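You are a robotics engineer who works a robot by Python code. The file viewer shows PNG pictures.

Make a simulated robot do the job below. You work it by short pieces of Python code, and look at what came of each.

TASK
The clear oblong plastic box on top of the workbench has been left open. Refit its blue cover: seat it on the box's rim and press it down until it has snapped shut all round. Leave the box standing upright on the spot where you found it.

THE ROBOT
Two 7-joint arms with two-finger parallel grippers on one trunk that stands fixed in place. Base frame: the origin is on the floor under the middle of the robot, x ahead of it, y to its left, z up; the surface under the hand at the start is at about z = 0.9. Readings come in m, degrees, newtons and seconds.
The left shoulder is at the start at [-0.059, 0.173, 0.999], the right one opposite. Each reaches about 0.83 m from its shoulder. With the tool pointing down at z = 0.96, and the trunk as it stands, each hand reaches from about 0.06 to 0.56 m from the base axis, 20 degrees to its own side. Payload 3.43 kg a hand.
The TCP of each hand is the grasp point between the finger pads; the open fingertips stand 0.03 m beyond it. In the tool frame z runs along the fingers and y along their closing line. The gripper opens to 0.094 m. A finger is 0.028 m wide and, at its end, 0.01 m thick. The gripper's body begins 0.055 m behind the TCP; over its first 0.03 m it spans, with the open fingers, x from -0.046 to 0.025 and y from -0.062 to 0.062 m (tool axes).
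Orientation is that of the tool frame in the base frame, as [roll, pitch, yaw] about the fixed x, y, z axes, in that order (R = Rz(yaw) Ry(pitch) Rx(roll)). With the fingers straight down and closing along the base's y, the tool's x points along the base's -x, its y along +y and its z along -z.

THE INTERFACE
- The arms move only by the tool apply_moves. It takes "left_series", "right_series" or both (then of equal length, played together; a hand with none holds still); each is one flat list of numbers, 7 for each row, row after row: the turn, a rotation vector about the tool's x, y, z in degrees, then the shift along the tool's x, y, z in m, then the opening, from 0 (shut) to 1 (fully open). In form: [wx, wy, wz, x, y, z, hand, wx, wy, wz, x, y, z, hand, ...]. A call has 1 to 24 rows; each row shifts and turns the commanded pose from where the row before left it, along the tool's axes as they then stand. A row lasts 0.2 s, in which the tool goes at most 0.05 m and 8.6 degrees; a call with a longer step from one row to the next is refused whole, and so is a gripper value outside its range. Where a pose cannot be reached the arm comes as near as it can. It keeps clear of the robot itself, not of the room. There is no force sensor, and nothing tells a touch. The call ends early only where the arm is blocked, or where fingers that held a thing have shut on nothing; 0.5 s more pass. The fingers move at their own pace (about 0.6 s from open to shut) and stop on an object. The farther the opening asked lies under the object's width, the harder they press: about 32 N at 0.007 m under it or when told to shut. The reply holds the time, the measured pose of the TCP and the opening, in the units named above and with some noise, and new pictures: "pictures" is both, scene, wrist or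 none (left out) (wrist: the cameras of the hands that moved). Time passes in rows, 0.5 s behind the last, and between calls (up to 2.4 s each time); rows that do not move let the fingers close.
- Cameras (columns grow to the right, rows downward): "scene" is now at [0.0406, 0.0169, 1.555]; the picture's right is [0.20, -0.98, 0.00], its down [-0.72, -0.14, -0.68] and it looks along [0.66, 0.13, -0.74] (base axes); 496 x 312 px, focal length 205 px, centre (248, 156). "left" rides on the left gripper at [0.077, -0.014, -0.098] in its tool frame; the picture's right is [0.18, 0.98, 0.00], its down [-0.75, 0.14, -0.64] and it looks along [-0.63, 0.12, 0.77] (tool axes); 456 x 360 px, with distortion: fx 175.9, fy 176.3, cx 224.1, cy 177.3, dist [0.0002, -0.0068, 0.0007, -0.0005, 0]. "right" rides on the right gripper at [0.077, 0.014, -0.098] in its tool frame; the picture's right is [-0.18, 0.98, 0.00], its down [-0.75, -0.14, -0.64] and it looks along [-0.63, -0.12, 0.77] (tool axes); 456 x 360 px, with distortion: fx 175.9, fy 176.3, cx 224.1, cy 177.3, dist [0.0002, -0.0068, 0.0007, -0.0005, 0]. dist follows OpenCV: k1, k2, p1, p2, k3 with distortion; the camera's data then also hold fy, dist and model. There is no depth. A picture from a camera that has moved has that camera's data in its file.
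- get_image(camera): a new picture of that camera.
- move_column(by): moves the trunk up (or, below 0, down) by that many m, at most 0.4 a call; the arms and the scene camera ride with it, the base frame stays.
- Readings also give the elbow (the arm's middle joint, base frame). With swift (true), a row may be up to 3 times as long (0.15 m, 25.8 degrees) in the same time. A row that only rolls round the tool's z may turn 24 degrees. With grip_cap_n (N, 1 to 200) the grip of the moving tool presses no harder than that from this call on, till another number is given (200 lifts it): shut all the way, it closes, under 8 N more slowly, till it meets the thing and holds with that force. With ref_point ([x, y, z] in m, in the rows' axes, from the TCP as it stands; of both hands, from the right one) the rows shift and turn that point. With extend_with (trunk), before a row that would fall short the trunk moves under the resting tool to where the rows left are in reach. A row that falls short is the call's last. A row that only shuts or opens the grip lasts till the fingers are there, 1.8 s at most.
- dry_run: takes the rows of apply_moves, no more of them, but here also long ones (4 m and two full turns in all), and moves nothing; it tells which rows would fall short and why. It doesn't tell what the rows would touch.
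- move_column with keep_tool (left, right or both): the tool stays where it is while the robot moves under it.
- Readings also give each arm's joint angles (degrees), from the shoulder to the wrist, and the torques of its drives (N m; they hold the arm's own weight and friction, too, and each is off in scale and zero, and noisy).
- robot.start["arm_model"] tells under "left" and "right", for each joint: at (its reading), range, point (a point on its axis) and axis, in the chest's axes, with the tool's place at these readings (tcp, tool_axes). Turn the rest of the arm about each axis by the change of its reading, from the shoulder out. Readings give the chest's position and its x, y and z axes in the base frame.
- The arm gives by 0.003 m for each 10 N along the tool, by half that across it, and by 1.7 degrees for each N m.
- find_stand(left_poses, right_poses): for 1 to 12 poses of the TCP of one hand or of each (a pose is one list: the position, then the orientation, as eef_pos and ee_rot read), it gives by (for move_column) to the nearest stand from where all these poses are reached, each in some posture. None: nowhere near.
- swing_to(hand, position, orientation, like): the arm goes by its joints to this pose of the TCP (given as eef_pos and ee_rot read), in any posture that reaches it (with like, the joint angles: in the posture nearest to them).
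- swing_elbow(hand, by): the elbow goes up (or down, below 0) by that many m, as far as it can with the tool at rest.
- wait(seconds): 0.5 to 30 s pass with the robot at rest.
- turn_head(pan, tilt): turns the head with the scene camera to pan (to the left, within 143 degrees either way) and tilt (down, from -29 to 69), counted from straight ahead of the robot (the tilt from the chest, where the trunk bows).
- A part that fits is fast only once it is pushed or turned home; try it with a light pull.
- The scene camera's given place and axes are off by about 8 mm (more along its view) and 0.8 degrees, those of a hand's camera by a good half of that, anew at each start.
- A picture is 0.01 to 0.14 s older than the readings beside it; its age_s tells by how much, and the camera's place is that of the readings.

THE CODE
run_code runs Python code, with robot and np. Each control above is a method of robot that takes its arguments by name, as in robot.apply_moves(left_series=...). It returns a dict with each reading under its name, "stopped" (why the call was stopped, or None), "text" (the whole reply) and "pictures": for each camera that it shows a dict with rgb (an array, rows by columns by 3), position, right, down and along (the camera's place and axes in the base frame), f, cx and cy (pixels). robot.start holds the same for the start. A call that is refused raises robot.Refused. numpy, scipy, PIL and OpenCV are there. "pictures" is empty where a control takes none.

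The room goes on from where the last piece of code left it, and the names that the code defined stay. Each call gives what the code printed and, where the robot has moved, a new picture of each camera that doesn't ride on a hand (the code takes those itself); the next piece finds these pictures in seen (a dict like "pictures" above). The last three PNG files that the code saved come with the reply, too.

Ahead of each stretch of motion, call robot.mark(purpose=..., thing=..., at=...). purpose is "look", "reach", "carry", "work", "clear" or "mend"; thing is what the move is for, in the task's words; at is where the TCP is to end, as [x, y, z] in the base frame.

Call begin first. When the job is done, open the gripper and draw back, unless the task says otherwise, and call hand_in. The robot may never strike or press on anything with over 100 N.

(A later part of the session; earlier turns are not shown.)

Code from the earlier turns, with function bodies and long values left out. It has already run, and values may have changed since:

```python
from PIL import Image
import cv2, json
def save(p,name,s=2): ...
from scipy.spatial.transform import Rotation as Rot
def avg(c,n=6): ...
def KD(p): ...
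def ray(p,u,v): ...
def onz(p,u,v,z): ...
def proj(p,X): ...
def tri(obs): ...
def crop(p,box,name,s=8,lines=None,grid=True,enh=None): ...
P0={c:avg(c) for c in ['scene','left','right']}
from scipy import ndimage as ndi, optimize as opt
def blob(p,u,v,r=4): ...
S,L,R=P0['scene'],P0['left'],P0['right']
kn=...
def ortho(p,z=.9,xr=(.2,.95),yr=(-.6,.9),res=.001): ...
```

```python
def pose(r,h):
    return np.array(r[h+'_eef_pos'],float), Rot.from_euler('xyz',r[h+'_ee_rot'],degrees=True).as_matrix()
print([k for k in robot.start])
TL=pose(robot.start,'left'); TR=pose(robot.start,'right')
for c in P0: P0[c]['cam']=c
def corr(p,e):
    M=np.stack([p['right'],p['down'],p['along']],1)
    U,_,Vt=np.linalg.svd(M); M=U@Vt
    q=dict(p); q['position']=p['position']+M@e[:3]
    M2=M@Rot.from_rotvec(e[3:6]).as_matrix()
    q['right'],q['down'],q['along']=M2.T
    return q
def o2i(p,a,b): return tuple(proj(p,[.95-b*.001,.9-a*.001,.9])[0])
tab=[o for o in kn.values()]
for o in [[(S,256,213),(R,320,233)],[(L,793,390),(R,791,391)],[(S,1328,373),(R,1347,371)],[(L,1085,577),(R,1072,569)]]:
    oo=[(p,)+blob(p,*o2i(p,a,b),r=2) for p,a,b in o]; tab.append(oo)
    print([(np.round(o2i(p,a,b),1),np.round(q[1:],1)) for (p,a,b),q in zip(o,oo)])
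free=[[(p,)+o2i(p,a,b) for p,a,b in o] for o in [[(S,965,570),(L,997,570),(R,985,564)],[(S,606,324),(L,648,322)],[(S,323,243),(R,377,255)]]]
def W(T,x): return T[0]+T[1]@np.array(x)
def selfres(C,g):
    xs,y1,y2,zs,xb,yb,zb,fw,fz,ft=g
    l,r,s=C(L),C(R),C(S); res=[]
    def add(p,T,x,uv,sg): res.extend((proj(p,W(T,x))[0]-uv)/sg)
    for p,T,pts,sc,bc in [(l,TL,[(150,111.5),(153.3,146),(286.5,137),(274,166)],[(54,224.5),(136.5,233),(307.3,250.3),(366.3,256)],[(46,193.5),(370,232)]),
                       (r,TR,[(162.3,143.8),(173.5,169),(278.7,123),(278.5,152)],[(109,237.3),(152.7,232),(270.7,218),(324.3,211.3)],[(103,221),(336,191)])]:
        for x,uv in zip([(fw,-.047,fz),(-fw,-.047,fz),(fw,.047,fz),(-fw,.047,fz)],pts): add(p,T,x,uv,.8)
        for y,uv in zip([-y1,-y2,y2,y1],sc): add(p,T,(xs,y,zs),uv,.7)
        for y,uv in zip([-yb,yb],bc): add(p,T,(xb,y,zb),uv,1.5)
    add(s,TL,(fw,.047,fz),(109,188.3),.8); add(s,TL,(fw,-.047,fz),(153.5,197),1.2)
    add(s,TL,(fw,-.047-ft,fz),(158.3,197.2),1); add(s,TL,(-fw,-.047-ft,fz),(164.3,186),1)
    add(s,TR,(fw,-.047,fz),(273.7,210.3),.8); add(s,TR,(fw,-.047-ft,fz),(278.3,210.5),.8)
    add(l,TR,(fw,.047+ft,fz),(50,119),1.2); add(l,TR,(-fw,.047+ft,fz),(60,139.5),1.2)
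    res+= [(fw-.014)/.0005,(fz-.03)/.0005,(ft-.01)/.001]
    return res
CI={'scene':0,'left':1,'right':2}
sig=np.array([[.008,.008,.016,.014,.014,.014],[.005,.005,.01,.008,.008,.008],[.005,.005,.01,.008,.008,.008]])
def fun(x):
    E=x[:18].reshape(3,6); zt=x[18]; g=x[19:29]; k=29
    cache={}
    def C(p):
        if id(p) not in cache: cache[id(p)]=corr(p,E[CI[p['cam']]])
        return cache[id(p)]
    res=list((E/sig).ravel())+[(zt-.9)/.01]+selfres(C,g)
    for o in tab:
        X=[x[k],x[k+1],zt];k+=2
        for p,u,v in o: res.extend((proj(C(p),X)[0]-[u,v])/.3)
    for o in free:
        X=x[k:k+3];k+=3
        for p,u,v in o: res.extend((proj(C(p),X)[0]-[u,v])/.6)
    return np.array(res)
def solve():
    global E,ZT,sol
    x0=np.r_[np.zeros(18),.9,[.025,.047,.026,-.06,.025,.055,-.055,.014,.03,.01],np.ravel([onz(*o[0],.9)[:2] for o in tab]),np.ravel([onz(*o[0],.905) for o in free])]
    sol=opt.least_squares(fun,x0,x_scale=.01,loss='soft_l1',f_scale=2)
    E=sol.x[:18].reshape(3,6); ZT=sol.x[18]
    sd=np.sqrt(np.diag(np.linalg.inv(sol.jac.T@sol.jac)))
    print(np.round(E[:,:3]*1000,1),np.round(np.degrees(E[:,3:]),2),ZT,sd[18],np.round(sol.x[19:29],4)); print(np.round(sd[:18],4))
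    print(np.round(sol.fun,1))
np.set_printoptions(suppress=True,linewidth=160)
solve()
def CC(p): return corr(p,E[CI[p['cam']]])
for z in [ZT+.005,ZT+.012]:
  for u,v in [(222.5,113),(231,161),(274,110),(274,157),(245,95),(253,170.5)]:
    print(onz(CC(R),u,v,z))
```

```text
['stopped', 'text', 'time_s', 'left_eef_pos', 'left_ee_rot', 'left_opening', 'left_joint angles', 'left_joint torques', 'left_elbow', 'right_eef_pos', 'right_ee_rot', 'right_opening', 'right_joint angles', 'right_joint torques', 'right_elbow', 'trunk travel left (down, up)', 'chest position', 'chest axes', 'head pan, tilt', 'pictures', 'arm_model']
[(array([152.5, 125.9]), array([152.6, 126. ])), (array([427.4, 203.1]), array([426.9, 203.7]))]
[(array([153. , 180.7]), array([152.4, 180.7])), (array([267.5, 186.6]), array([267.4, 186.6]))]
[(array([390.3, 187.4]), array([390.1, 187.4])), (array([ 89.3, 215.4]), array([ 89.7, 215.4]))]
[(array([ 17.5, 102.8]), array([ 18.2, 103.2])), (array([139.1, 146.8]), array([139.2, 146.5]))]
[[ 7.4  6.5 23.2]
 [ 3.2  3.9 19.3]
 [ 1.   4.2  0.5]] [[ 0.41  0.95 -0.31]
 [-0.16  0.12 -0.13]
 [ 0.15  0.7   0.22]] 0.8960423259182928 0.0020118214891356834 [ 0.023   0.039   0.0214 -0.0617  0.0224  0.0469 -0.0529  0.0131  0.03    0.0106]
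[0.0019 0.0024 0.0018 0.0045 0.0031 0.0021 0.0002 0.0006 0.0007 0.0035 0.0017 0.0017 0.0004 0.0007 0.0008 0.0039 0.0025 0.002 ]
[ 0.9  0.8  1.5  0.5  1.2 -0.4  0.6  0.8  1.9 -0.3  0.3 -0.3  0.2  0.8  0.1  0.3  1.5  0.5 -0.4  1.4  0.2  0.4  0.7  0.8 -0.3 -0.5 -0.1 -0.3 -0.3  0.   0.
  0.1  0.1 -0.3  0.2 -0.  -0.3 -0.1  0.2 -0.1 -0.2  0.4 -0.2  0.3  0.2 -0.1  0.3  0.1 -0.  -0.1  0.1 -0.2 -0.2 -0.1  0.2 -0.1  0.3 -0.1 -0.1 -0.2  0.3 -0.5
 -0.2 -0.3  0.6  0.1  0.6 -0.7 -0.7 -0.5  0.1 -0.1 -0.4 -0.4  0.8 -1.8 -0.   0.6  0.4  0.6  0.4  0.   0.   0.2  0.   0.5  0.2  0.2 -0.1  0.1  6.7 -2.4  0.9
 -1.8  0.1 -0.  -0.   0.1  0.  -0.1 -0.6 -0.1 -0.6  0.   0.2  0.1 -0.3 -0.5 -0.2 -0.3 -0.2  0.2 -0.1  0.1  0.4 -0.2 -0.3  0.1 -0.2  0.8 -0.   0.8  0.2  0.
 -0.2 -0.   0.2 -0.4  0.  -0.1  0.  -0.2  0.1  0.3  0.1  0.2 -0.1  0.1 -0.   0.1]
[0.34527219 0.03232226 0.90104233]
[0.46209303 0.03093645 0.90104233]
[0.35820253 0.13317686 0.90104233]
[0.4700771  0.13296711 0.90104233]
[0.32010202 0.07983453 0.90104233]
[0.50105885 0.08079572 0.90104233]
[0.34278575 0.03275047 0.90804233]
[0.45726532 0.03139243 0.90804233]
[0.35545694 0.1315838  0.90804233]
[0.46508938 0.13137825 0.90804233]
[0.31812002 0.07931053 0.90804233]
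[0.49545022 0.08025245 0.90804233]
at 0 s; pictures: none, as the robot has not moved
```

```python
tab[3][2]=(R,)+blob(R,*o2i(R,502,637),r=3); print(tab[3][2][1:])
print([np.round(q[1:],1) for q in tab[3]])
tab[3][0]=(S,)+blob(S,142.5,210.7,r=2); print(tab[3][0][1:])
solve()
crop(S,(218,180,270,238),'a.png',16,enh=(0,70))
crop(L,(95,82,160,170),'b.png',12,enh=(0,70))
crop(R,(212,82,284,180),'c.png',12,enh=(0,70))
```

```text
(np.float64(436.454643048846), np.float64(57.28180354267312))
[array([142.7, 210.7]), array([274.6, 120.1]), array([436.5,  57.3])]
(np.float64(142.72059925093635), np.float64(210.65992509363298))
[[ 7.3  6.5 23.2]
 [ 3.2  3.9 19.3]
 [ 1.   4.2  0.5]] [[ 0.41  0.95 -0.31]
 [-0.16  0.12 -0.13]
 [ 0.16  0.69  0.22]] 0.8960399080546929 0.0020120521302236325 [ 0.023   0.039   0.0214 -0.0617  0.0224  0.0469 -0.0529  0.0131  0.03    0.0106]
[0.0019 0.0024 0.0018 0.0045 0.0031 0.0021 0.0002 0.0006 0.0007 0.0035 0.0017 0.0017 0.0004 0.0007 0.0008 0.0039 0.0025 0.002 ]
[ 0.9  0.8  1.5  0.5  1.2 -0.4  0.6  0.8  1.9 -0.3  0.3 -0.3  0.2  0.8  0.1  0.3  1.5  0.5 -0.4  1.4  0.2  0.4  0.7  0.8 -0.3 -0.5 -0.1 -0.3 -0.3  0.   0.
  0.1  0.1 -0.3  0.2 -0.  -0.3 -0.1  0.2 -0.1 -0.2  0.4 -0.2  0.3  0.2 -0.1  0.2  0.1 -0.  -0.1  0.1 -0.2 -0.2 -0.1  0.2 -0.1  0.3 -0.1 -0.1 -0.2  0.3 -0.5
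 -0.2 -0.3  0.6  0.   0.6 -0.7 -0.7 -0.5  0.1 -0.1 -0.3 -0.4  0.8 -1.8 -0.   0.6  0.4  0.5  0.4  0.   0.   0.2  0.   0.5  0.2  0.1 -0.1  0.1  6.7 -2.4  0.9
 -1.8  0.2  0.1 -0.   0.2  0.1 -0.1 -0.6 -0.1 -0.6  0.   0.2  0.1 -0.3 -0.5 -0.2 -0.3 -0.2  0.2 -0.1  0.1  0.4 -0.2 -0.3  0.1 -0.2  0.8 -0.   0.8  0.2  0.
 -0.2 -0.   0.2 -0.4  0.  -0.1  0.  -0.2  0.1  0.3  0.   0.2 -0.1  0.1 -0.   0.1]
at 0 s; pictures: a.png, b.png, c.png
```

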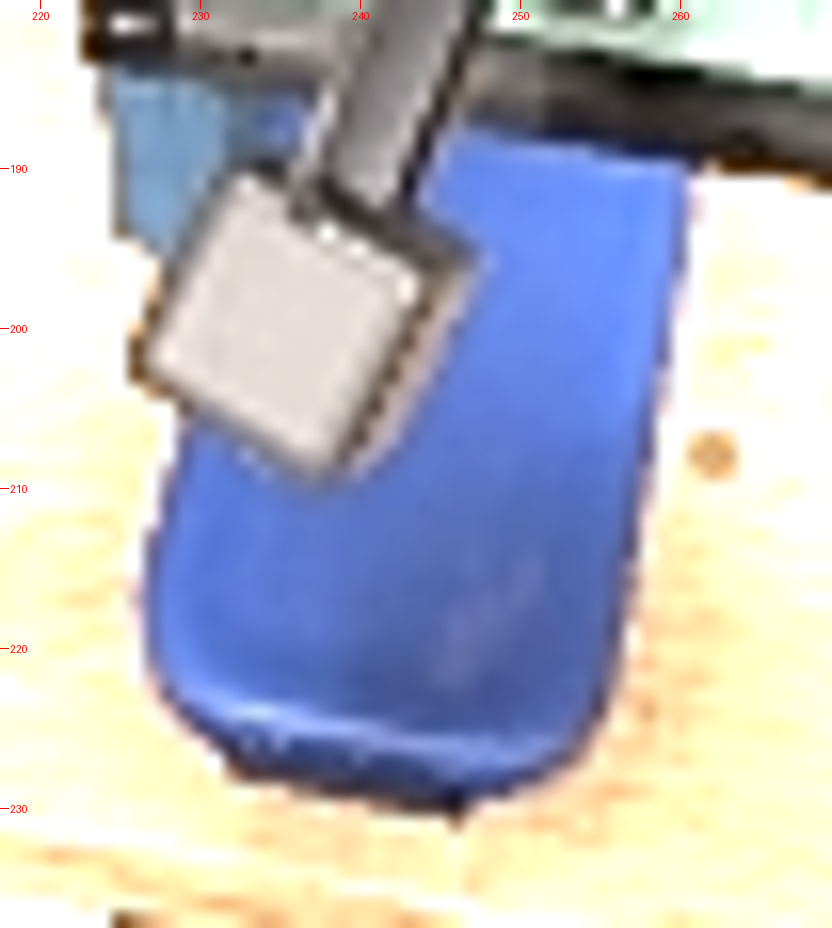

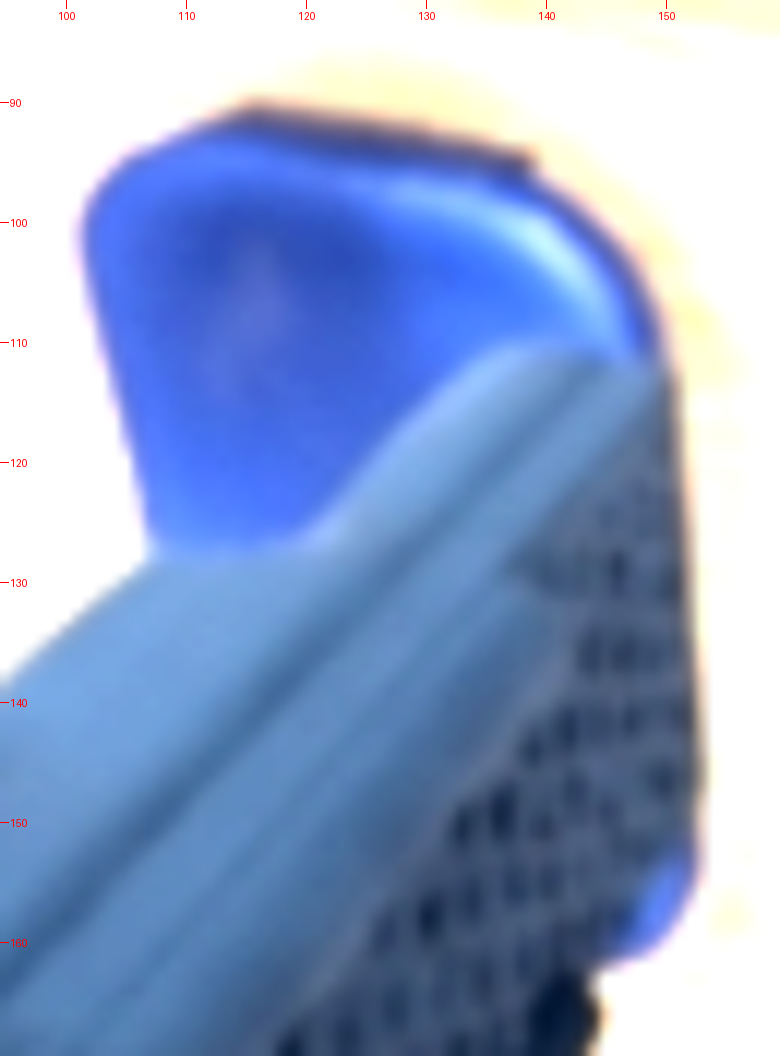

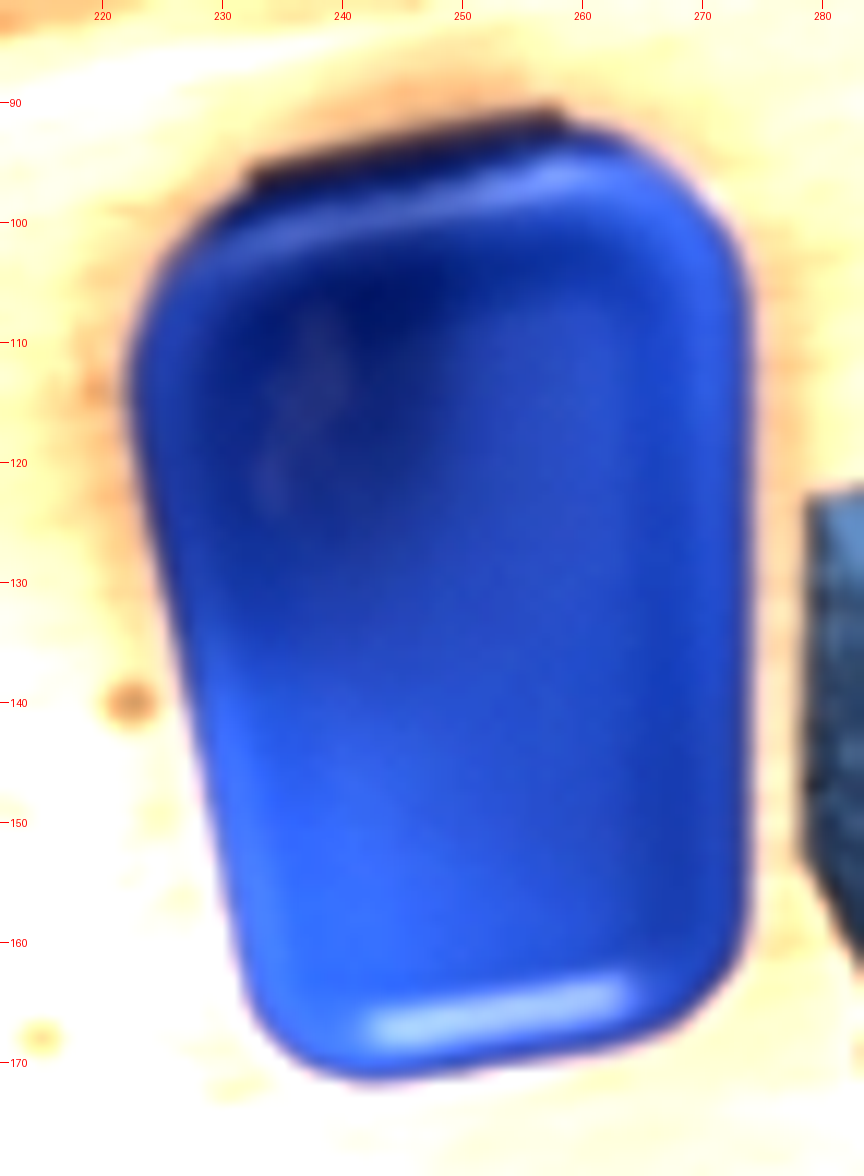

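```python
tab[2]=[(S,)+blob(S,262,208,r=2),(R,)+blob(R,222.5,140,r=3)]
solve()
def rr(cx,cy,yaw,Ln,Wd,r,z,n=12,close=True):
    pts=[]
    for k,(sx,sy) in enumerate([(1,1),(-1,1),(-1,-1),(1,-1)]):
        for a in np.linspace(k*np.pi/2,(k+1)*np.pi/2,n):
            pts.append([sx*(Ln/2-r)+r*np.cos(a),sy*(Wd/2-r)+r*np.sin(a)])
    if close: pts.append(pts[0])
    pts=np.array(pts); c,s=np.cos(yaw),np.sin(yaw)
    return np.c_[cx+c*pts[:,0]-s*pts[:,1],cy+s*pts[:,0]+c*pts[:,1],np.full(len(pts),z)]
def samp(g,u,v): return ndi.map_coordinates(g,[v,u],order=1,mode='nearest')
def lid_edges(p,poly,step=1.5,w=4):
    g=p['rgb'].astype(float)[...,0]; b=p['rgb'].astype(float)[...,2]
    out=[]; c=poly.mean(0)
    seg=np.r_[0,np.cumsum(np.linalg.norm(np.diff(poly,axis=0),axis=1))]
    for s in np.arange(.6,seg[-1]-.6,step):
        f=lambda s:np.array([np.interp(s,seg,poly[:,0]),np.interp(s,seg,poly[:,1])])
        q=f(s); t=f(s+.5)-f(s-.5); t/=np.linalg.norm(t); n=np.array([t[1],-t[0]])
        if n@(q-c)<0:n=-n
        ts=np.arange(-w,w+.01,.1); pr=samp(g,q[0]+ts*n[0],q[1]+ts*n[1]); pb=samp(b,q[0]+ts*n[0],q[1]+ts*n[1])
        if pr[-1]<150 or pr[0]>110 or pb[0]<pr[0]+15: continue
        gr=np.gradient(pr); i=np.argmax(ndi.gaussian_filter1d(gr,5))
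        lo=pr[max(0,i-22):i+1].min(); hi=pr[i:i+23].max()
        j=np.where((pr[:-1]<(lo+hi)/2)&(pr[1:]>=(lo+hi)/2))[0]
        if len(j)==0: continue
        j=j[np.argmin(abs(j-i))]
        out.append(q+(ts[j]+.05)*n)
    return np.array(out)
def hull(p,X):
    uv=proj(p,X); from scipy.spatial import ConvexHull
    h=uv[ConvexHull(uv).vertices]; return np.r_[h,h[:1]]
def sdist(poly,pts):
    a=poly[:-1];d=poly[1:]-a; l2=(d*d).sum(1)+1e-12
    w=pts[:,None]-a[None]; t=np.clip((w*d).sum(2)/l2,0,1)
    e=w-t[...,None]*d; dd=np.linalg.norm(e,axis=2); i=dd.argmin(1); k=np.arange(len(pts))
    sg=np.sign((e[k,i]*(pts-poly.mean(0))).sum(1))
    return dd[k,i]*sg
def lidX(m,z0=None):
    z0=ZT if z0 is None else z0
    cx,cy,yaw,Ln,Wd,r,h=m[:7]
    return np.r_[rr(cx,cy,yaw,Ln,Wd,r,z0),rr(cx,cy,yaw,Ln,Wd,r,z0+h-.002),rr(cx,cy,yaw,Ln-.004,Wd-.004,r-.002,z0+h)]
m=np.array([.408,.081,0,.176,.1,.028,.014])
cams=[CC(S),CC(L),CC(R)]
for it in range(3):
    ed=[lid_edges(p,hull(p,lidX(m))) for p in cams]
    e=ed[0]; ed[0]=e[(((e[:,0]>250)&(e[:,1]>192))|((e[:,0]<231)&(e[:,1]>207)))]
    e=ed[1]; ed[1]=e[((e[:,0]<108)&(e[:,1]<125))|((e[:,0]>141)&(e[:,1]<109))|((e[:,1]>154)&(e[:,0]>146.5))]
    e=ed[2]; ed[2]=e[~((e[:,0]>229)&(e[:,0]<261)&(e[:,1]<105))]
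    f=lambda m:np.concatenate([sdist(hull(p,lidX(m)),e) for p,e in zip(cams,ed)])
    s=opt.least_squares(f,m,x_scale=.01,loss='soft_l1',f_scale=.3); m=s.x
    print(np.round(m,4),np.degrees(m[2]),np.std(s.fun),[len(e) for e in ed])
LID=m.copy()
crop(S,(135,165,200,210),'a.png',18,enh=(25,99.9))
crop(L,(198,125,282,182),'b.png',15,enh=(5,99.9))
crop(R,(335,78,456,160),'c.png',11,enh=(12,99.9))
```

```text
[[ 7.1  6.4 24.4]
 [ 3.2  4.  19.2]
 [ 0.9  4.4  0.6]] [[ 0.34  0.92 -0.25]
 [-0.11  0.13 -0.12]
 [ 0.22  0.73  0.22]] 0.8963628269259538 0.0019890872285573216 [ 0.0232  0.0388  0.0213 -0.0619  0.0226  0.0467 -0.0532  0.0131  0.03    0.0105]
[0.0018 0.0024 0.0017 0.0045 0.0031 0.0021 0.0002 0.0006 0.0007 0.0035 0.0017 0.0017 0.0004 0.0007 0.0008 0.0039 0.0025 0.002 ]
[ 0.9  0.8  1.5  0.4  1.1 -0.3  0.6  0.8  1.9 -0.2  0.3 -0.3  0.2  0.9  0.1  0.5  1.6  0.5 -0.4  1.3  0.2  0.4  0.7  0.6 -0.3 -0.6 -0.1 -0.3 -0.3  0.1  0.
  0.1  0.1 -0.3  0.2 -0.  -0.3 -0.1  0.2 -0.1 -0.3  0.4 -0.3  0.3  0.1 -0.   0.2  0.1 -0.  -0.   0.1 -0.1 -0.2 -0.1  0.1 -0.1  0.3 -0.1 -0.1 -0.2  0.3 -0.5
 -0.2 -0.3  0.5  0.1  0.5 -0.3 -0.9 -0.1 -0.1 -0.2 -0.3 -0.5  0.8 -1.8 -0.   0.5  0.8  0.3  0.3 -0.   0.2  0.1  0.5  0.3  0.1  0.2  0.1 -0.  -0.8  0.4 -0.4
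  0.4  0.4 -0.   0.   0.2  0.1 -0.1  0.1 -0.4 -0.4 -0.   0.5 -0.3 -0.3 -0.5 -0.2 -0.3 -0.2 -0.1 -0.1 -0.1  0.3 -0.1 -0.2  0.1 -0.   0.4  0.1  0.3  0.1  0.1
 -0.2 -0.1  0.4 -0.7 -0.  -0.2  0.2 -0.3  0.   0.2  0.   0.1  0.  -0.   0.  -0. ]
[ 0.4027  0.0807 -0.0046  0.1656  0.097   0.029   0.0263] -0.2641720174779135 0.44206017303550504 [40, 44, 103]
[ 0.4024  0.0807 -0.004   0.1652  0.097   0.0287  0.0266] -0.22958221870662404 0.4573838049787316 [40, 43, 94]
[ 0.4025  0.0807 -0.0037  0.1653  0.097   0.0289  0.0266] -0.21480175872214216 0.47332922350844636 [40, 44, 94]
at 0 s; pictures: a.png, b.png, c.png
```

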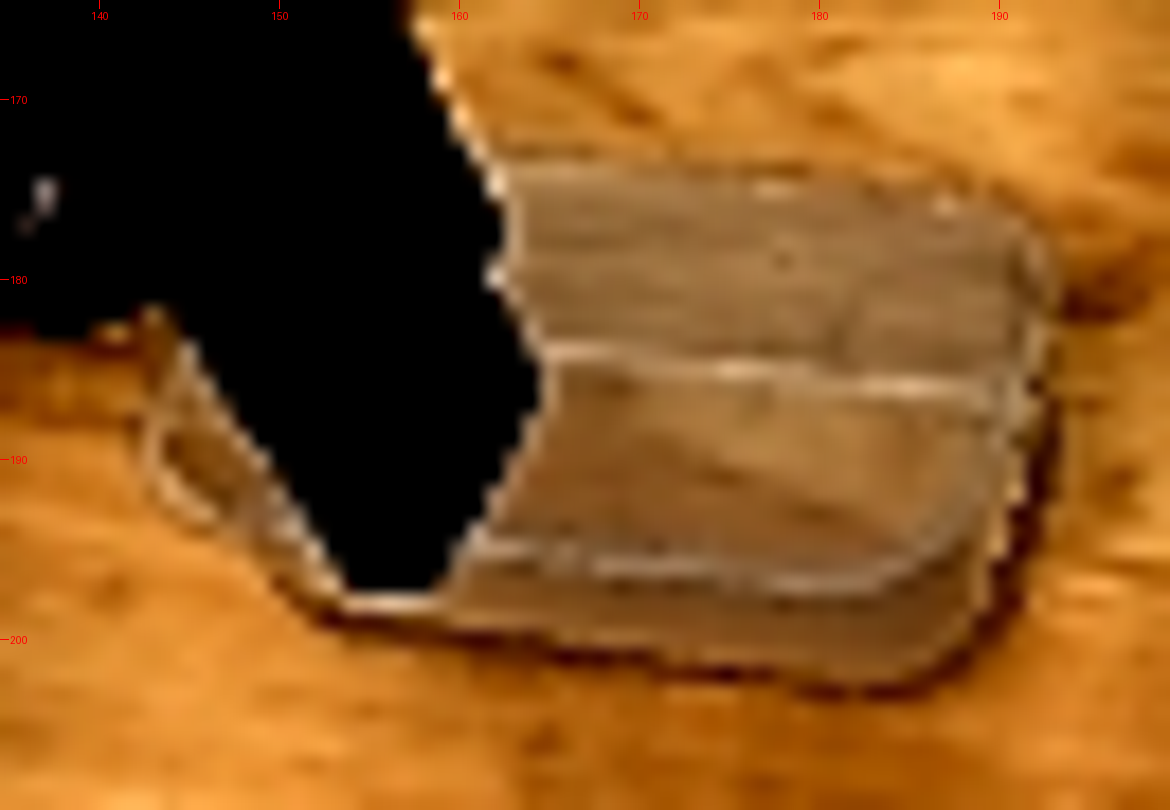

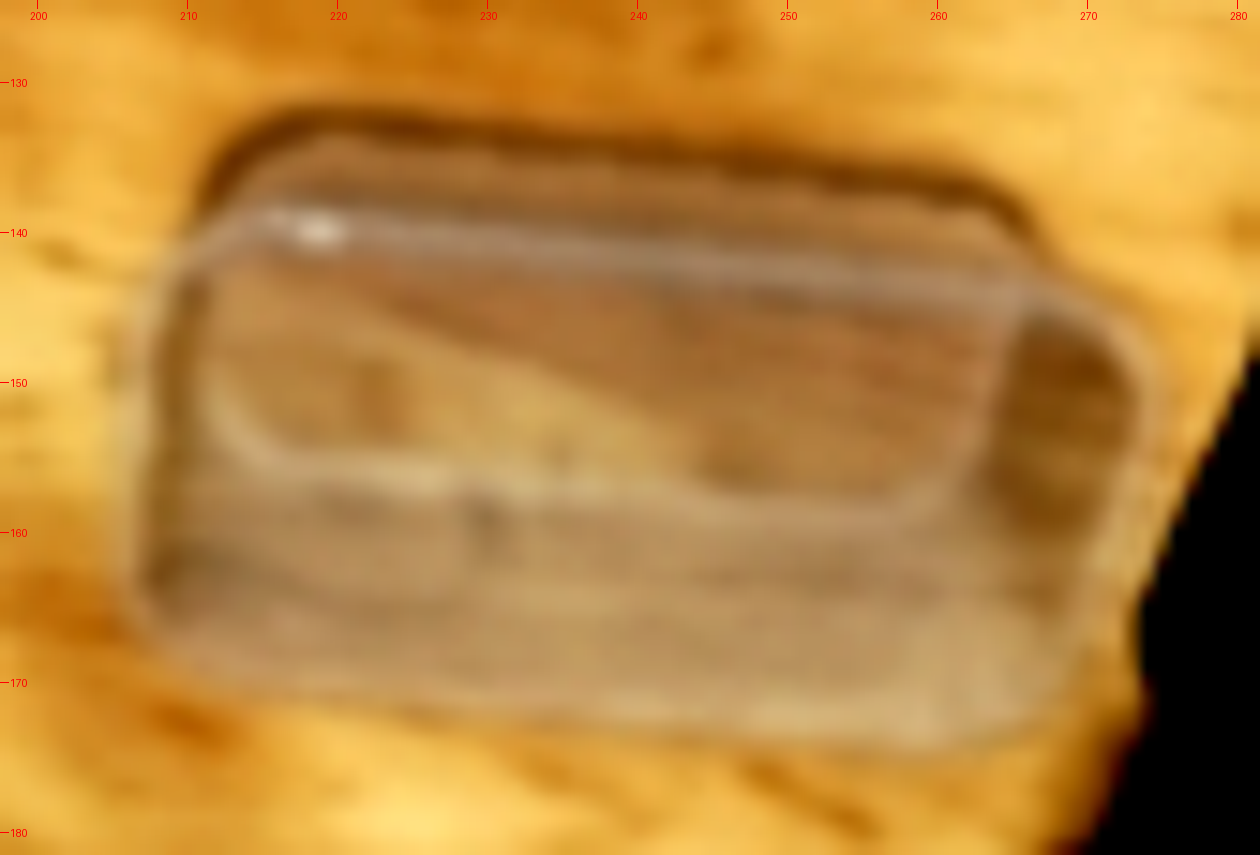

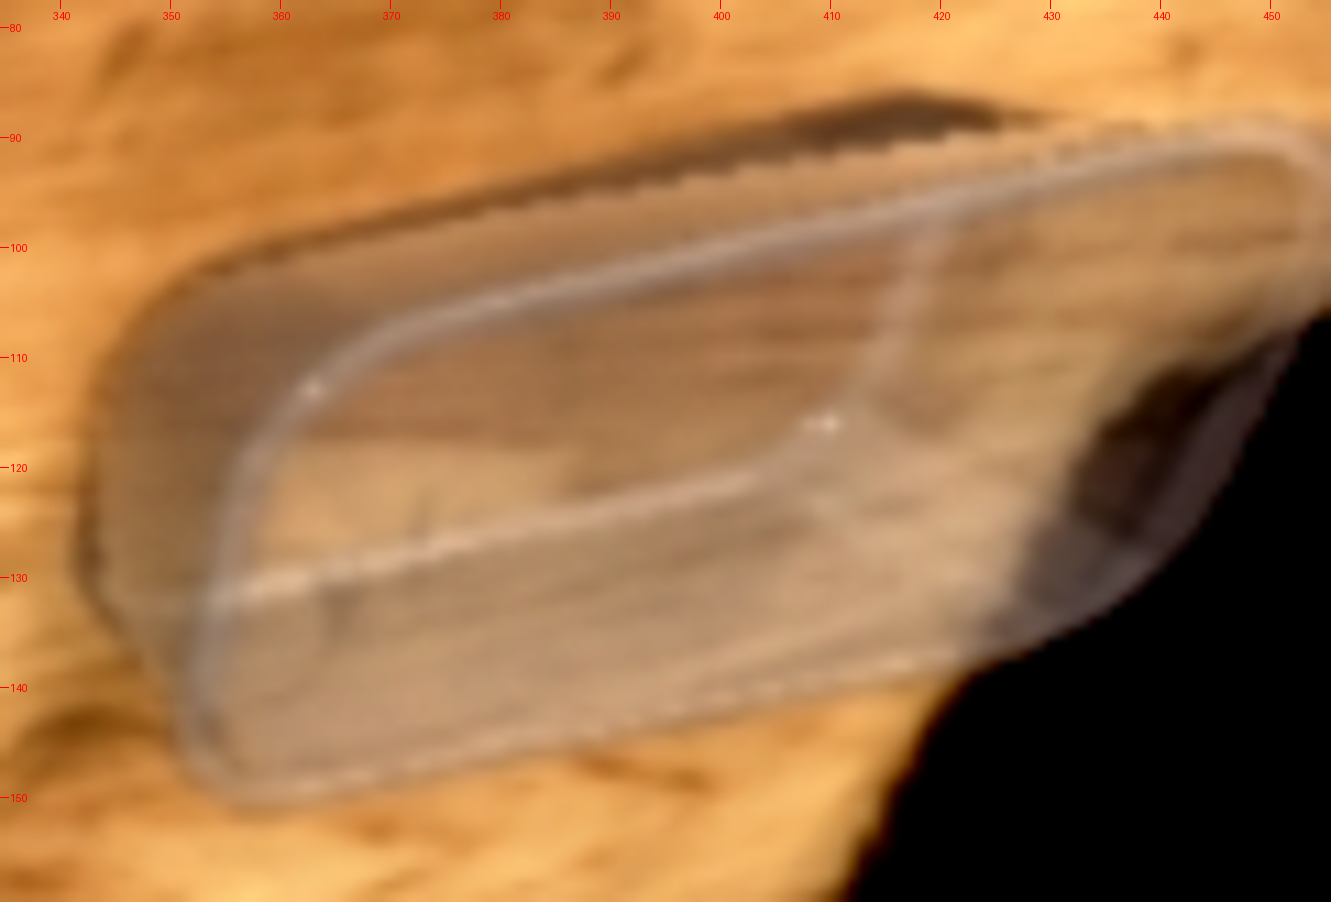

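```python
def c2i(pts,box,s): return np.array(pts,float)/s-.5+box
rimS=c2i([(520,168),(640,178),(770,190),(945,205),(1010,228),(1045,280),(1038,340),(1018,410),(985,490),(930,550),(860,583),(780,582),(650,567),(510,550),(215,518),(165,490),(152,440),(180,370)],(135,165),18)
rimL=c2i([(400,233),(600,250),(800,270),(1000,292),(1090,315),(1140,365),(1148,430),(1115,550),(1075,680),(1020,722),(930,735),(750,722),(500,702),(300,685),(180,660),(130,590),(132,470),(148,340),(185,265),(260,222)],(198,125),15)
rimR=c2i([(420,325),(600,282),(800,235),(1000,190),(1200,148),(1280,148),(1315,200),(1305,290),(1250,400),(1190,515),(1120,585),(1020,640),(900,665),(700,708),(500,750),(300,790),(220,780),(197,720),(215,600),(245,470),(313,388)],(335,78),11)
rims=[rimS,rimL,rimR]
f=lambda b:np.concatenate([sdist(proj(p,rr(*b)),e) for p,e in zip(cams,rims)])
s=opt.least_squares(f,[.4,.34,np.pi/2+.05,.16,.09,.025,.95],x_scale=.01); BOX=s.x
print(np.round(BOX,4),np.degrees(BOX[2]),np.std(s.fun),np.round(s.fun,1))
def lidX2(m):
    cx,cy,yaw,Ln,Wd,r,z0,z1,tx,ty=m
    X=np.r_[rr(cx,cy,yaw,Ln,Wd,r,z0),rr(cx,cy,yaw,Ln,Wd,r,z1-.002),rr(cx,cy,yaw,Ln-.004,Wd-.004,r-.002,z1)]
    X[:,2]+=tx*(X[:,0]-cx)+ty*(X[:,1]-cy); return X
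for tw in [1000,3]:
    f=lambda m:np.concatenate([sdist(hull(p,lidX2(m)),e) for p,e in zip(cams,ed)]+[[m[8]*tw,m[9]*1000]])
    s=opt.least_squares(f,np.r_[LID[:6],.905,.92,0,0],x_scale=.01,loss='soft_l1',f_scale=.3); m=s.x
    print(np.round(m,4),np.std(s.fun)); print(np.round(s.fun,1))
print(tri([(cams[0],246.2,230.5),(cams[1],115.5,89.8),(cams[2],232,95.5)]))
print(tri([(cams[0],231.7,228.2),(cams[1],139,94),(cams[2],258.3,90)]))
Image.fromarray(ortho(cams[2],z=.915,xr=(.27,.53),yr=(-.02,.46),res=.0003)).save('a.png')
Image.fromarray(ortho(cams[1],z=.915,xr=(.27,.53),yr=(-.02,.46),res=.0003)).save('b.png')
Image.fromarray(ortho(cams[0],z=.915,xr=(.27,.53),yr=(-.02,.46),res=.0003)).save('c.png')
```

```text
[0.4008 0.3455 1.6397 0.158  0.0853 0.0251 0.9531] 93.94983959720881 0.3588709624386375 [-0.6 -0.4 -0.3 -0.1 -0.3 -0.4 -0.1  0.2  0.1  0.   0.3  0.3  0.3  0.2  0.4  0.5  0.1 -0.1 -0.1  0.2  0.3  0.3  0.1 -0.2 -0.4 -0.   0.9  0.6 -0.3 -0.3 -0.
  0.1  0.8  0.4  0.1 -0.3 -0.   0.3 -0.2 -0.1  0.1  0.1 -0.2 -0.6 -1.2  0.3  0.4  0.5  0.4  0.1 -0.2 -0.   0.1  0.   0.2 -0.7 -0.1  0.4  0. ]
[ 0.4016  0.0807 -0.0025  0.1695  0.0972  0.0309  0.9059  0.9226  0.      0.    ] 0.18754209075753256
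[ 0.4  0.1  0.3  0.5  0.2 -0.2 -0.4 -0.4 -0.3 -0.3 -0.4 -0.4 -0.3 -0.1 -0.3 -0.2 -0.1 -0.4 -0.2 -0.2  0.1 -0.1 -0.3 -0.1 -0.  -0.2 -0.  -0.   0.3  0.2  0.2
  0.1  0.3  0.5  0.4  0.3  0.2  0.3  0.1  0.1 -0.3 -0.3 -0.2 -0.1 -0.1 -0.2 -0.3 -0.3  0.2  0.  -0.1 -0.1 -0.1 -0.1 -0.1 -0.1 -0.1 -0.1 -0.2 -0.2 -0.2 -0.3
 -0.1 -0.1  0.1  0.2  0.2  0.1  0.   0.2  0.  -0.2  0.1  0.3  0.1  0.   0.1  0.1  0.1 -0.  -0.  -0.  -0.1 -0.3 -0.  -0.  -0.   0.1  0.1 -0.  -0.  -0.   0.1
  0.   0.  -0.1 -0.1  0.   0.1  0.   0.   0.1  0.2  0.2  0.  -0.1 -0.2  0.1  0.2  0.1  0.2  0.2  0.1 -0.1 -0.  -0.  -0.1 -0.   0.   0.1  0.   0.   0.   0.
  0.1  0.1  0.   0.   0.  -0.1  0.   0.1 -0.1 -0.1 -0.1 -0.1  0.   0.1 -0.   0.1  0.2  0.2  0.2  0.4  0.3  0.3  0.3  0.3  0.2  0.2  0.3  0.3  0.3  0.1 -0.
 -0.2 -0.2 -0.2  0.   0.  -0.2 -0.2 -0.1 -0.1 -0.  -0.3 -0.4 -0.4 -0.4 -0.3 -0.1  0.1  0.2  0.1  0.  -0.1 -0.  -0.   0.   0. ]
[ 0.401   0.0807 -0.0018  0.1678  0.0972  0.0304  0.9071  0.9229  0.015  -0.    ] 0.1801730168900729
[ 0.4  0.1  0.3  0.5  0.2 -0.2 -0.4 -0.3 -0.2 -0.3 -0.4 -0.4 -0.3 -0.1 -0.3 -0.2 -0.1 -0.4 -0.2 -0.2  0.1 -0.1 -0.3 -0.1 -0.  -0.2 -0.1 -0.   0.3  0.1  0.2
  0.2  0.3  0.5  0.4  0.3  0.2  0.3  0.1  0.2 -0.1 -0.1  0.   0.1  0.  -0.1 -0.1 -0.2  0.1 -0.  -0.1 -0.1 -0.1 -0.1 -0.1 -0.1 -0.1 -0.1 -0.1 -0.1 -0.1 -0.2
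  0.   0.   0.2  0.2  0.3  0.2  0.1  0.2  0.  -0.2  0.1  0.3  0.1  0.   0.1  0.1  0.1 -0.  -0.   0.  -0.1 -0.2  0.   0.   0.   0.1  0.1 -0.  -0.  -0.   0.1
 -0.1 -0.1 -0.2 -0.2 -0.1  0.  -0.1 -0.1 -0.   0.1  0.2  0.  -0.1 -0.1  0.2  0.2  0.1  0.2  0.2  0.1 -0.1 -0.1 -0.1 -0.1 -0.   0.   0.1  0.   0.   0.   0.
  0.1  0.1  0.   0.   0.  -0.1  0.   0.1 -0.1 -0.1 -0.1 -0.1 -0.   0.1 -0.   0.1  0.2  0.2  0.2  0.4  0.3  0.3  0.3  0.3  0.2  0.2  0.2  0.2  0.3  0.1 -0.1
 -0.3 -0.3 -0.3 -0.  -0.  -0.2 -0.2 -0.1 -0.   0.  -0.3 -0.4 -0.4 -0.4 -0.3 -0.2  0.   0.2  0.1 -0.  -0.   0.  -0.   0.  -0. ]
(array([0.31657325, 0.05754271, 0.8999703 ]), [array([0.44, 0.1 ]), array([-0.11,  0.01]), array([ 0.83, -0.18])])
(array([0.31611576, 0.10543624, 0.89872312]), [array([ 0.13, -0.17]), array([ 0.06, -0.14]), array([ 0.08, -0.19])])
at 0 s; pictures: a.png, b.png, c.png
```

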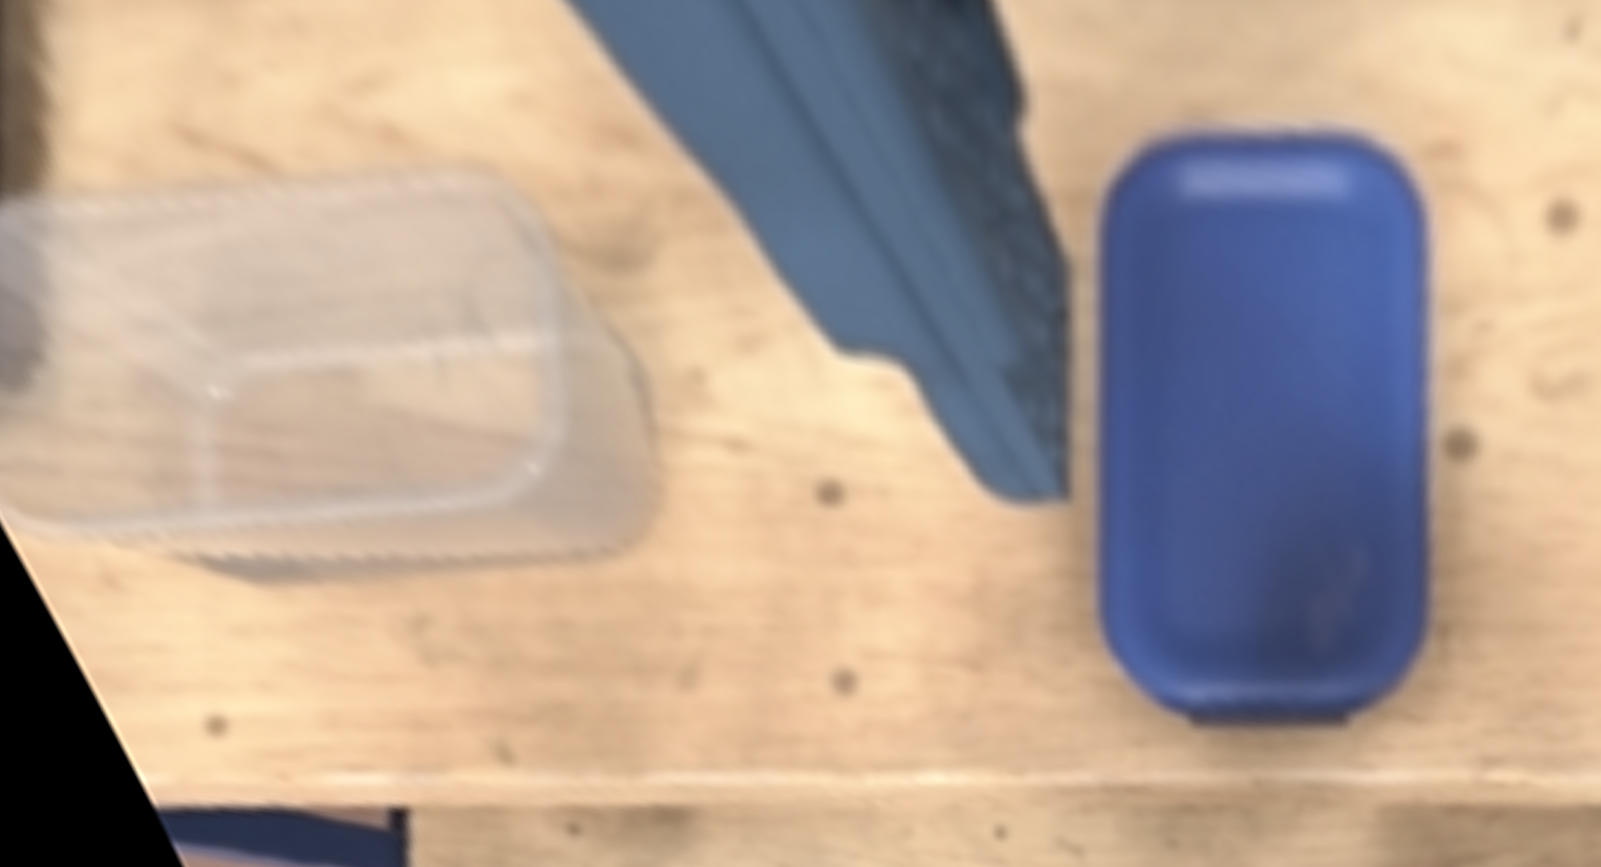

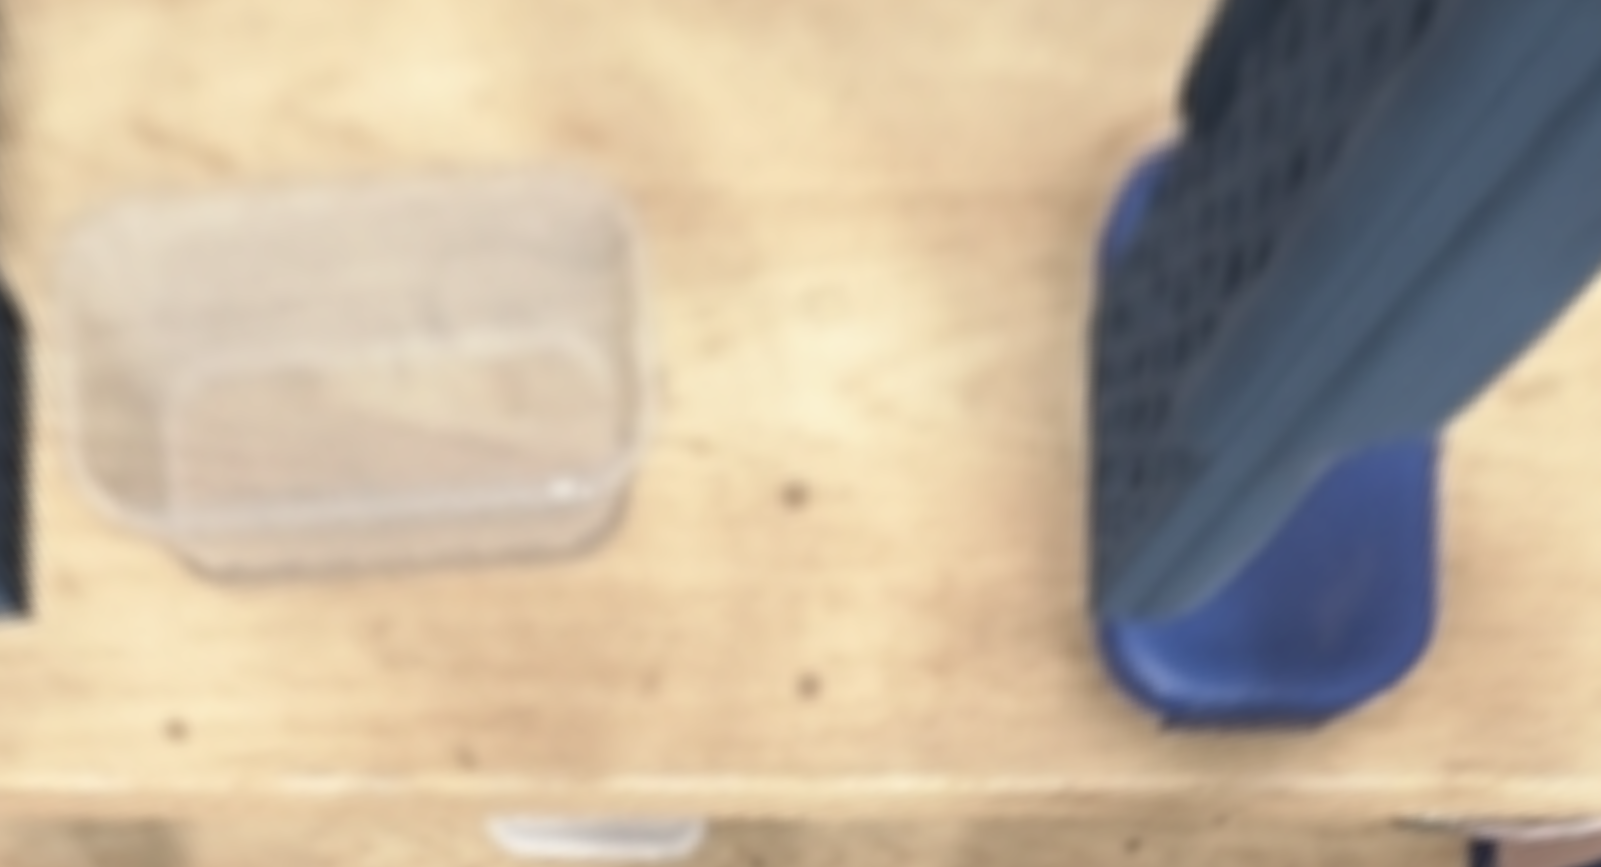

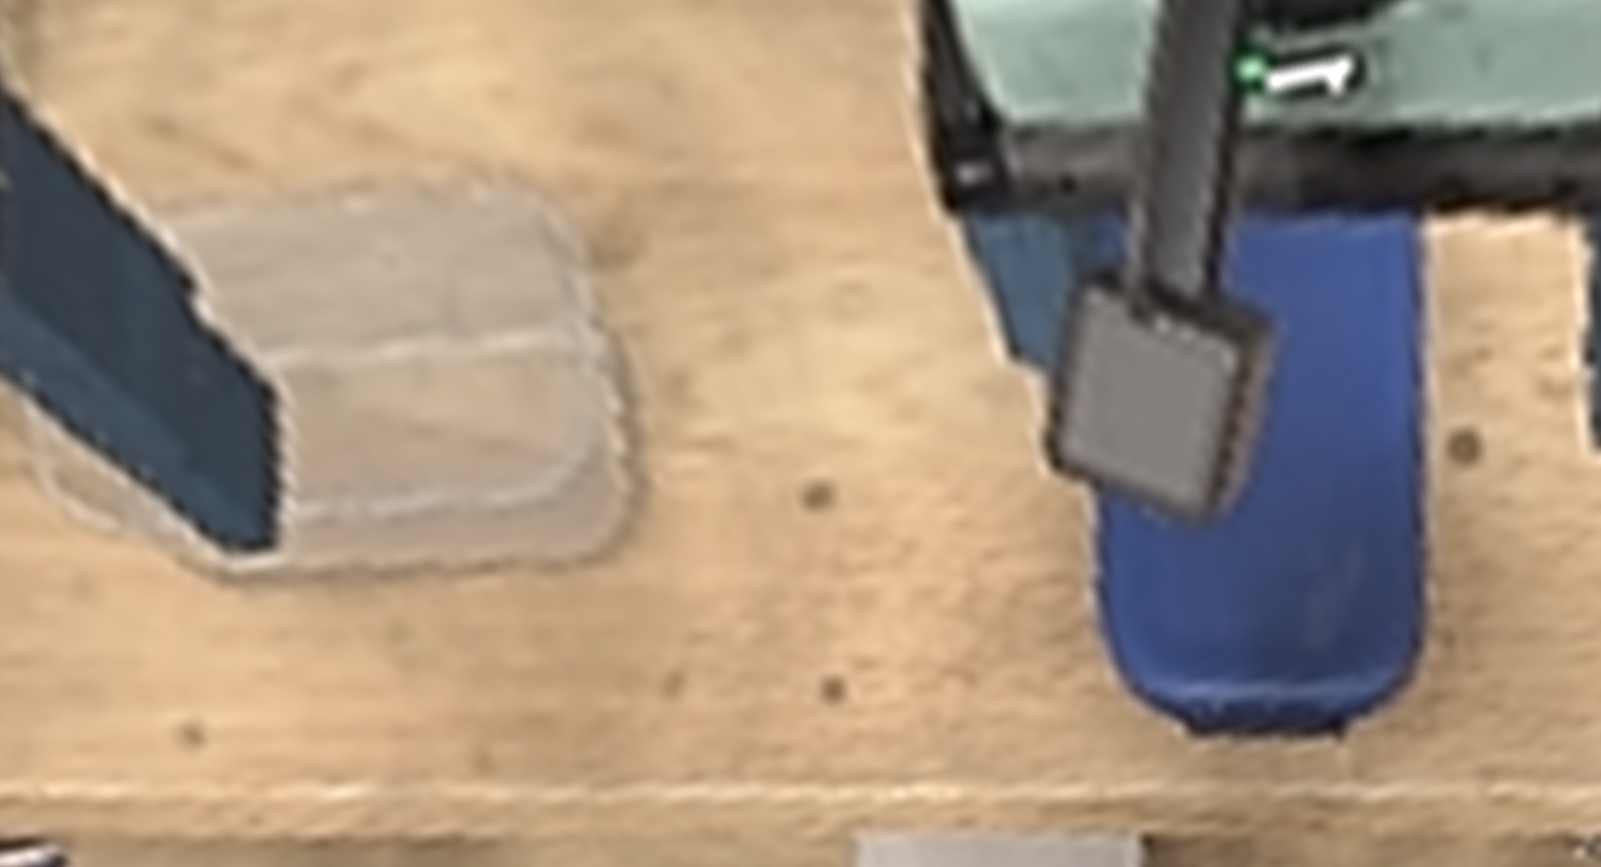

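```python
def Rz(a): return Rot.from_euler('z',a,degrees=True).as_matrix()
def Ry(a): return Rot.from_euler('y',a,degrees=True).as_matrix()
def Rx(a): return Rot.from_euler('x',a,degrees=True).as_matrix()
RD=np.diag([-1.,1,-1])
def rows(T0,seq):
    out=[];p,Rm=T0
    for q,Q,g in seq:
        out+=list(np.degrees(Rot.from_matrix(Rm.T@Q).as_rotvec()))+list(Rm.T@(q-p))+[g]; p,Rm=q,Q
    return [float(v) for v in out]
def p6(T): return [float(v) for v in np.r_[T[0],Rot.from_matrix(T[1]).as_euler('xyz',degrees=True)]]
def hand_at(c,yaw,end,tilt,spin,half=.0845,side=0):
    # c: cover centre at contact height; end=+1/-1 along its long axis; tilt: wrist leans outward; spin about the fingers
    Q=Rx(side)@Ry(end*tilt)@Rz(spin)@RD
    n=Q.T@np.array([-end,0,0.])
    tip=np.array([.0135*np.sign(n[0]),0,.03]) if abs(n[0])>abs(n[1]) else np.array([0,.01*np.sign(n[1]),.03])
    q=np.array([end*half,0,0])-Q@tip
    return np.array(c)+Rz(yaw)@q, Rz(yaw)@Q
c0=np.array([.4016,.0807,.908]); c1=np.array([.4008,.3455,.945])
def test(yaw1,endR,tR,tL,sR,sL):
    way=[(c0+[0,0,.06],0),(c0,0),(c0+[0,0,.05],0)]+[(c0+(c1-c0)*[t,t,0]+[0,0,.07],yaw1*t) for t in (.25,.5,.75,1)]+[(c1,yaw1)]
    r=[hand_at(c,y,endR,tR,sR)+(.2,) for c,y in way]; l=[hand_at(c,y,-endR,tL,sL)+(.2,) for c,y in way]
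    print('==',yaw1,endR,tR,tL,sR,sL)
    try: print(robot.dry_run(left_series=rows(TL,l),right_series=rows(TR,r))['text'])
    except robot.Refused as e: print('refused',e)
    print(robot.find_stand(left_poses=[p6(t) for t in l],right_poses=[p6(t) for t in r])['text'])
test(94,-1,25,0,0,0)
test(94,-1,40,0,0,0)
test(94,-1,25,0,-90,-90)
test(-86,1,5,20,90,90)
```

```text
== 94 -1 25 0 0 0
every row is in reach
by: None
== 94 -1 40 0 0 0
every row is in reach
by: None
== 94 -1 25 0 -90 -90
every row is in reach
by: None
== -86 1 5 20 90 90
left hand would fall short: row 1, 2 (row 1: the arm would meet the other arm; short by 0.052 m and 16.0 degrees; another posture of the arm reaches the last pose; with extend_with the robot looks for a place from which the rows are in reach)
right hand would fall short: row 1, 2, 3, 4, 5, 6, 7, 8 (row 1: the arm is stretched; short by 0.061 m and 20.0 degrees; the last pose is in reach with the trunk moved by 0.05 m; with extend_with the robot looks for a place from which the rows are in reach)
by: None
at 0 s; pictures: scene
```

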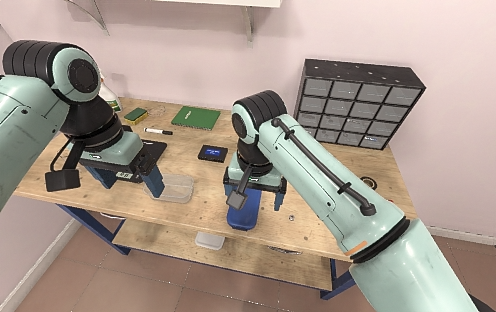

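```python
AM=robot.start['arm_model']
def fk(h,q,r=None):
    r=r or robot.start; a=AM[h]
    cp=np.array(r['chest position']); CA=np.array(r['chest axes']).T
    Rm=np.eye(3);t=np.zeros(3);pts=[]
    for i in range(7):
        p=np.array(a['point'][i]);ax=np.array(a['axis'][i]);ax=ax/np.linalg.norm(ax)
        pts.append(cp+CA@(Rm@p+t))
        Ri=Rot.from_rotvec(ax*np.radians(q[i]-a['at'][i])).as_matrix()
        t=t+Rm@(p-Ri@p);Rm=Rm@Ri
    return cp+CA@(Rm@np.array(a['tcp'])+t),CA@Rm@np.array(a['tool_axes']).T,np.array(pts)
for h in ['left','right']:
    print(fk(h,AM[h]['at']))
q=list(AM['left']['at'])
for e in [2,10,14,20,30,40,50,60,77]:
    q[3]=e;pts=fk('left',q)[2];print(e,np.linalg.norm(pts[5]-pts[1]))
SH={h:fk(h,AM[h]['at'])[2][1] for h in AM}
def wd(h,T): return round(float(np.linalg.norm(T[0]-T[1][:,2]*.205-SH[h])),3)
def test(yaw1,endR,tR,tL,sR,sL):
    way=[(c0+[0,0,.06],0),(c0,0),(c0+[0,0,.05],0)]+[(c0+(c1-c0)*[t,t,0]+[0,0,.07],yaw1*t) for t in (.25,.5,.75,1)]+[(c1,yaw1)]
    r=[hand_at(c,y,endR,tR,sR)+(.2,) for c,y in way]; l=[hand_at(c,y,-endR,tL,sL)+(.2,) for c,y in way]
    print('==',yaw1,endR,tR,tL,sR,sL,[wd('right',T) for T in r],[wd('left',T) for T in l])
    l=[((TL[0]+l[0][0])/2+[.05,.05,0],Rz(sL/2)@RD,.5)]+l; r=[((TR[0]+r[0][0])/2,r[0][1],.5)]+r
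    try: print(robot.dry_run(left_series=rows(TL,l),right_series=rows(TR,r))['text'])
    except robot.Refused as e: print('refused',e)
test(94,-1,25,0,0,-180)
test(94,-1,25,8,0,-180)
test(94,-1,15,5,0,-180)
test(94,-1,35,5,0,-180)
test(94,-1,35,5,0,0)
test(94,-1,35,5,0,-90)
```

```text
(array([0.23986222, 0.2724    , 1.21929153]), array([[-1.00001925, -0.00008429, -0.00001463],
       [-0.0001    ,  1.        ,  0.0001    ],
       [ 0.00001463,  0.00011355, -1.00001925]]), array([[-0.08174955,  0.1192    ,  0.8525148 ],
       [-0.060024  ,  0.1734    ,  0.999411  ],
       [-0.06384963,  0.1994    ,  1.09246842],
       [-0.03749642,  0.2584    ,  1.31166266],
       [ 0.04492692,  0.2694    ,  1.37002892],
       [ 0.23985586,  0.2724    ,  1.42429029],
       [ 0.23992066,  0.2724    ,  1.35433076]]))
(array([0.29423142, 0.0385    , 1.15221757]), array([[-0.99993496,  0.00001463,  0.00009892],
       [ 0.0001    ,  1.        ,  0.0001    ],
       [-0.00009892,  0.00009892, -0.99993496]]), array([[-0.08174955, -0.1192    ,  0.8525148 ],
       [-0.060024  , -0.1734    ,  0.999411  ],
       [-0.02487582, -0.1774    ,  1.08943356],
       [ 0.07909053, -0.1597    ,  1.29209484],
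       [ 0.15125947, -0.1031    ,  1.3358043 ],
       [ 0.29422506,  0.0385    ,  1.35721633],
       [ 0.29427523,  0.0385    ,  1.28715788]]))
2 0.6211714877932317
10 0.6238506697996519
14 0.6240525364416151
20 0.6229321600899986
30 0.6172802500412793
40 0.6069381685009955
50 0.5919850345277582
60 0.5725352918307093
77 0.5295892635232429
== 94 -1 25 0 0 -180 [0.407, 0.385, 0.403, 0.415, 0.448, 0.513, 0.604, 0.594] [0.603, 0.585, 0.599, 0.591, 0.58, 0.573, 0.57, 0.558]
every row is in reach
== 94 -1 25 8 0 -180 [0.407, 0.385, 0.403, 0.415, 0.448, 0.513, 0.604, 0.594] [0.632, 0.615, 0.629, 0.618, 0.604, 0.592, 0.583, 0.571]
left hand would fall short: row 2, 4 (row 2: the arm would meet the other arm; short by 0.036 m and 16.0 degrees; another posture of the arm reaches the last pose; with extend_with the robot looks for a place from which the rows are in reach)
== 94 -1 15 5 0 -180 [0.44, 0.417, 0.436, 0.455, 0.489, 0.547, 0.628, 0.618] [0.621, 0.604, 0.618, 0.608, 0.595, 0.585, 0.578, 0.566]
left hand would fall short: row 2, 4 (row 2: the arm would meet the other arm; short by 0.017 m and 8.0 degrees; another posture of the arm reaches the last pose; with extend_with the robot looks for a place from which the rows are in reach)
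right hand would fall short: row 2 (row 2: the arm would meet the other arm; short by 0.006 m and 0.0 degrees; another posture of the arm reaches the last pose; with extend_with the robot looks for a place from which the rows are in reach)
== 94 -1 35 5 0 -180 [0.376, 0.356, 0.372, 0.376, 0.408, 0.479, 0.581, 0.573] [0.621, 0.604, 0.618, 0.608, 0.595, 0.585, 0.578, 0.566]
left hand would fall short: row 2, 4 (row 2: the arm would meet the other arm; short by 0.011 m and 5.0 degrees; another posture of the arm reaches the last pose; with extend_with the robot looks for a place from which the rows are in reach)
== 94 -1 35 5 0 0 [0.376, 0.356, 0.372, 0.376, 0.408, 0.479, 0.581, 0.573] [0.621, 0.604, 0.618, 0.608, 0.595, 0.585, 0.578, 0.566]
left hand would fall short: row 2 (row 2: the arm would meet the other arm; short by 0.014 m and 0.0 degrees; another posture of the arm reaches the last pose; with extend_with the robot looks for a place from which the rows are in reach)
== 94 -1 35 5 0 -90 [0.376, 0.356, 0.372, 0.376, 0.408, 0.479, 0.581, 0.573] [0.618, 0.601, 0.615, 0.605, 0.593, 0.583, 0.576, 0.565]
every row is in reach
at 0 s; pictures: scene
```

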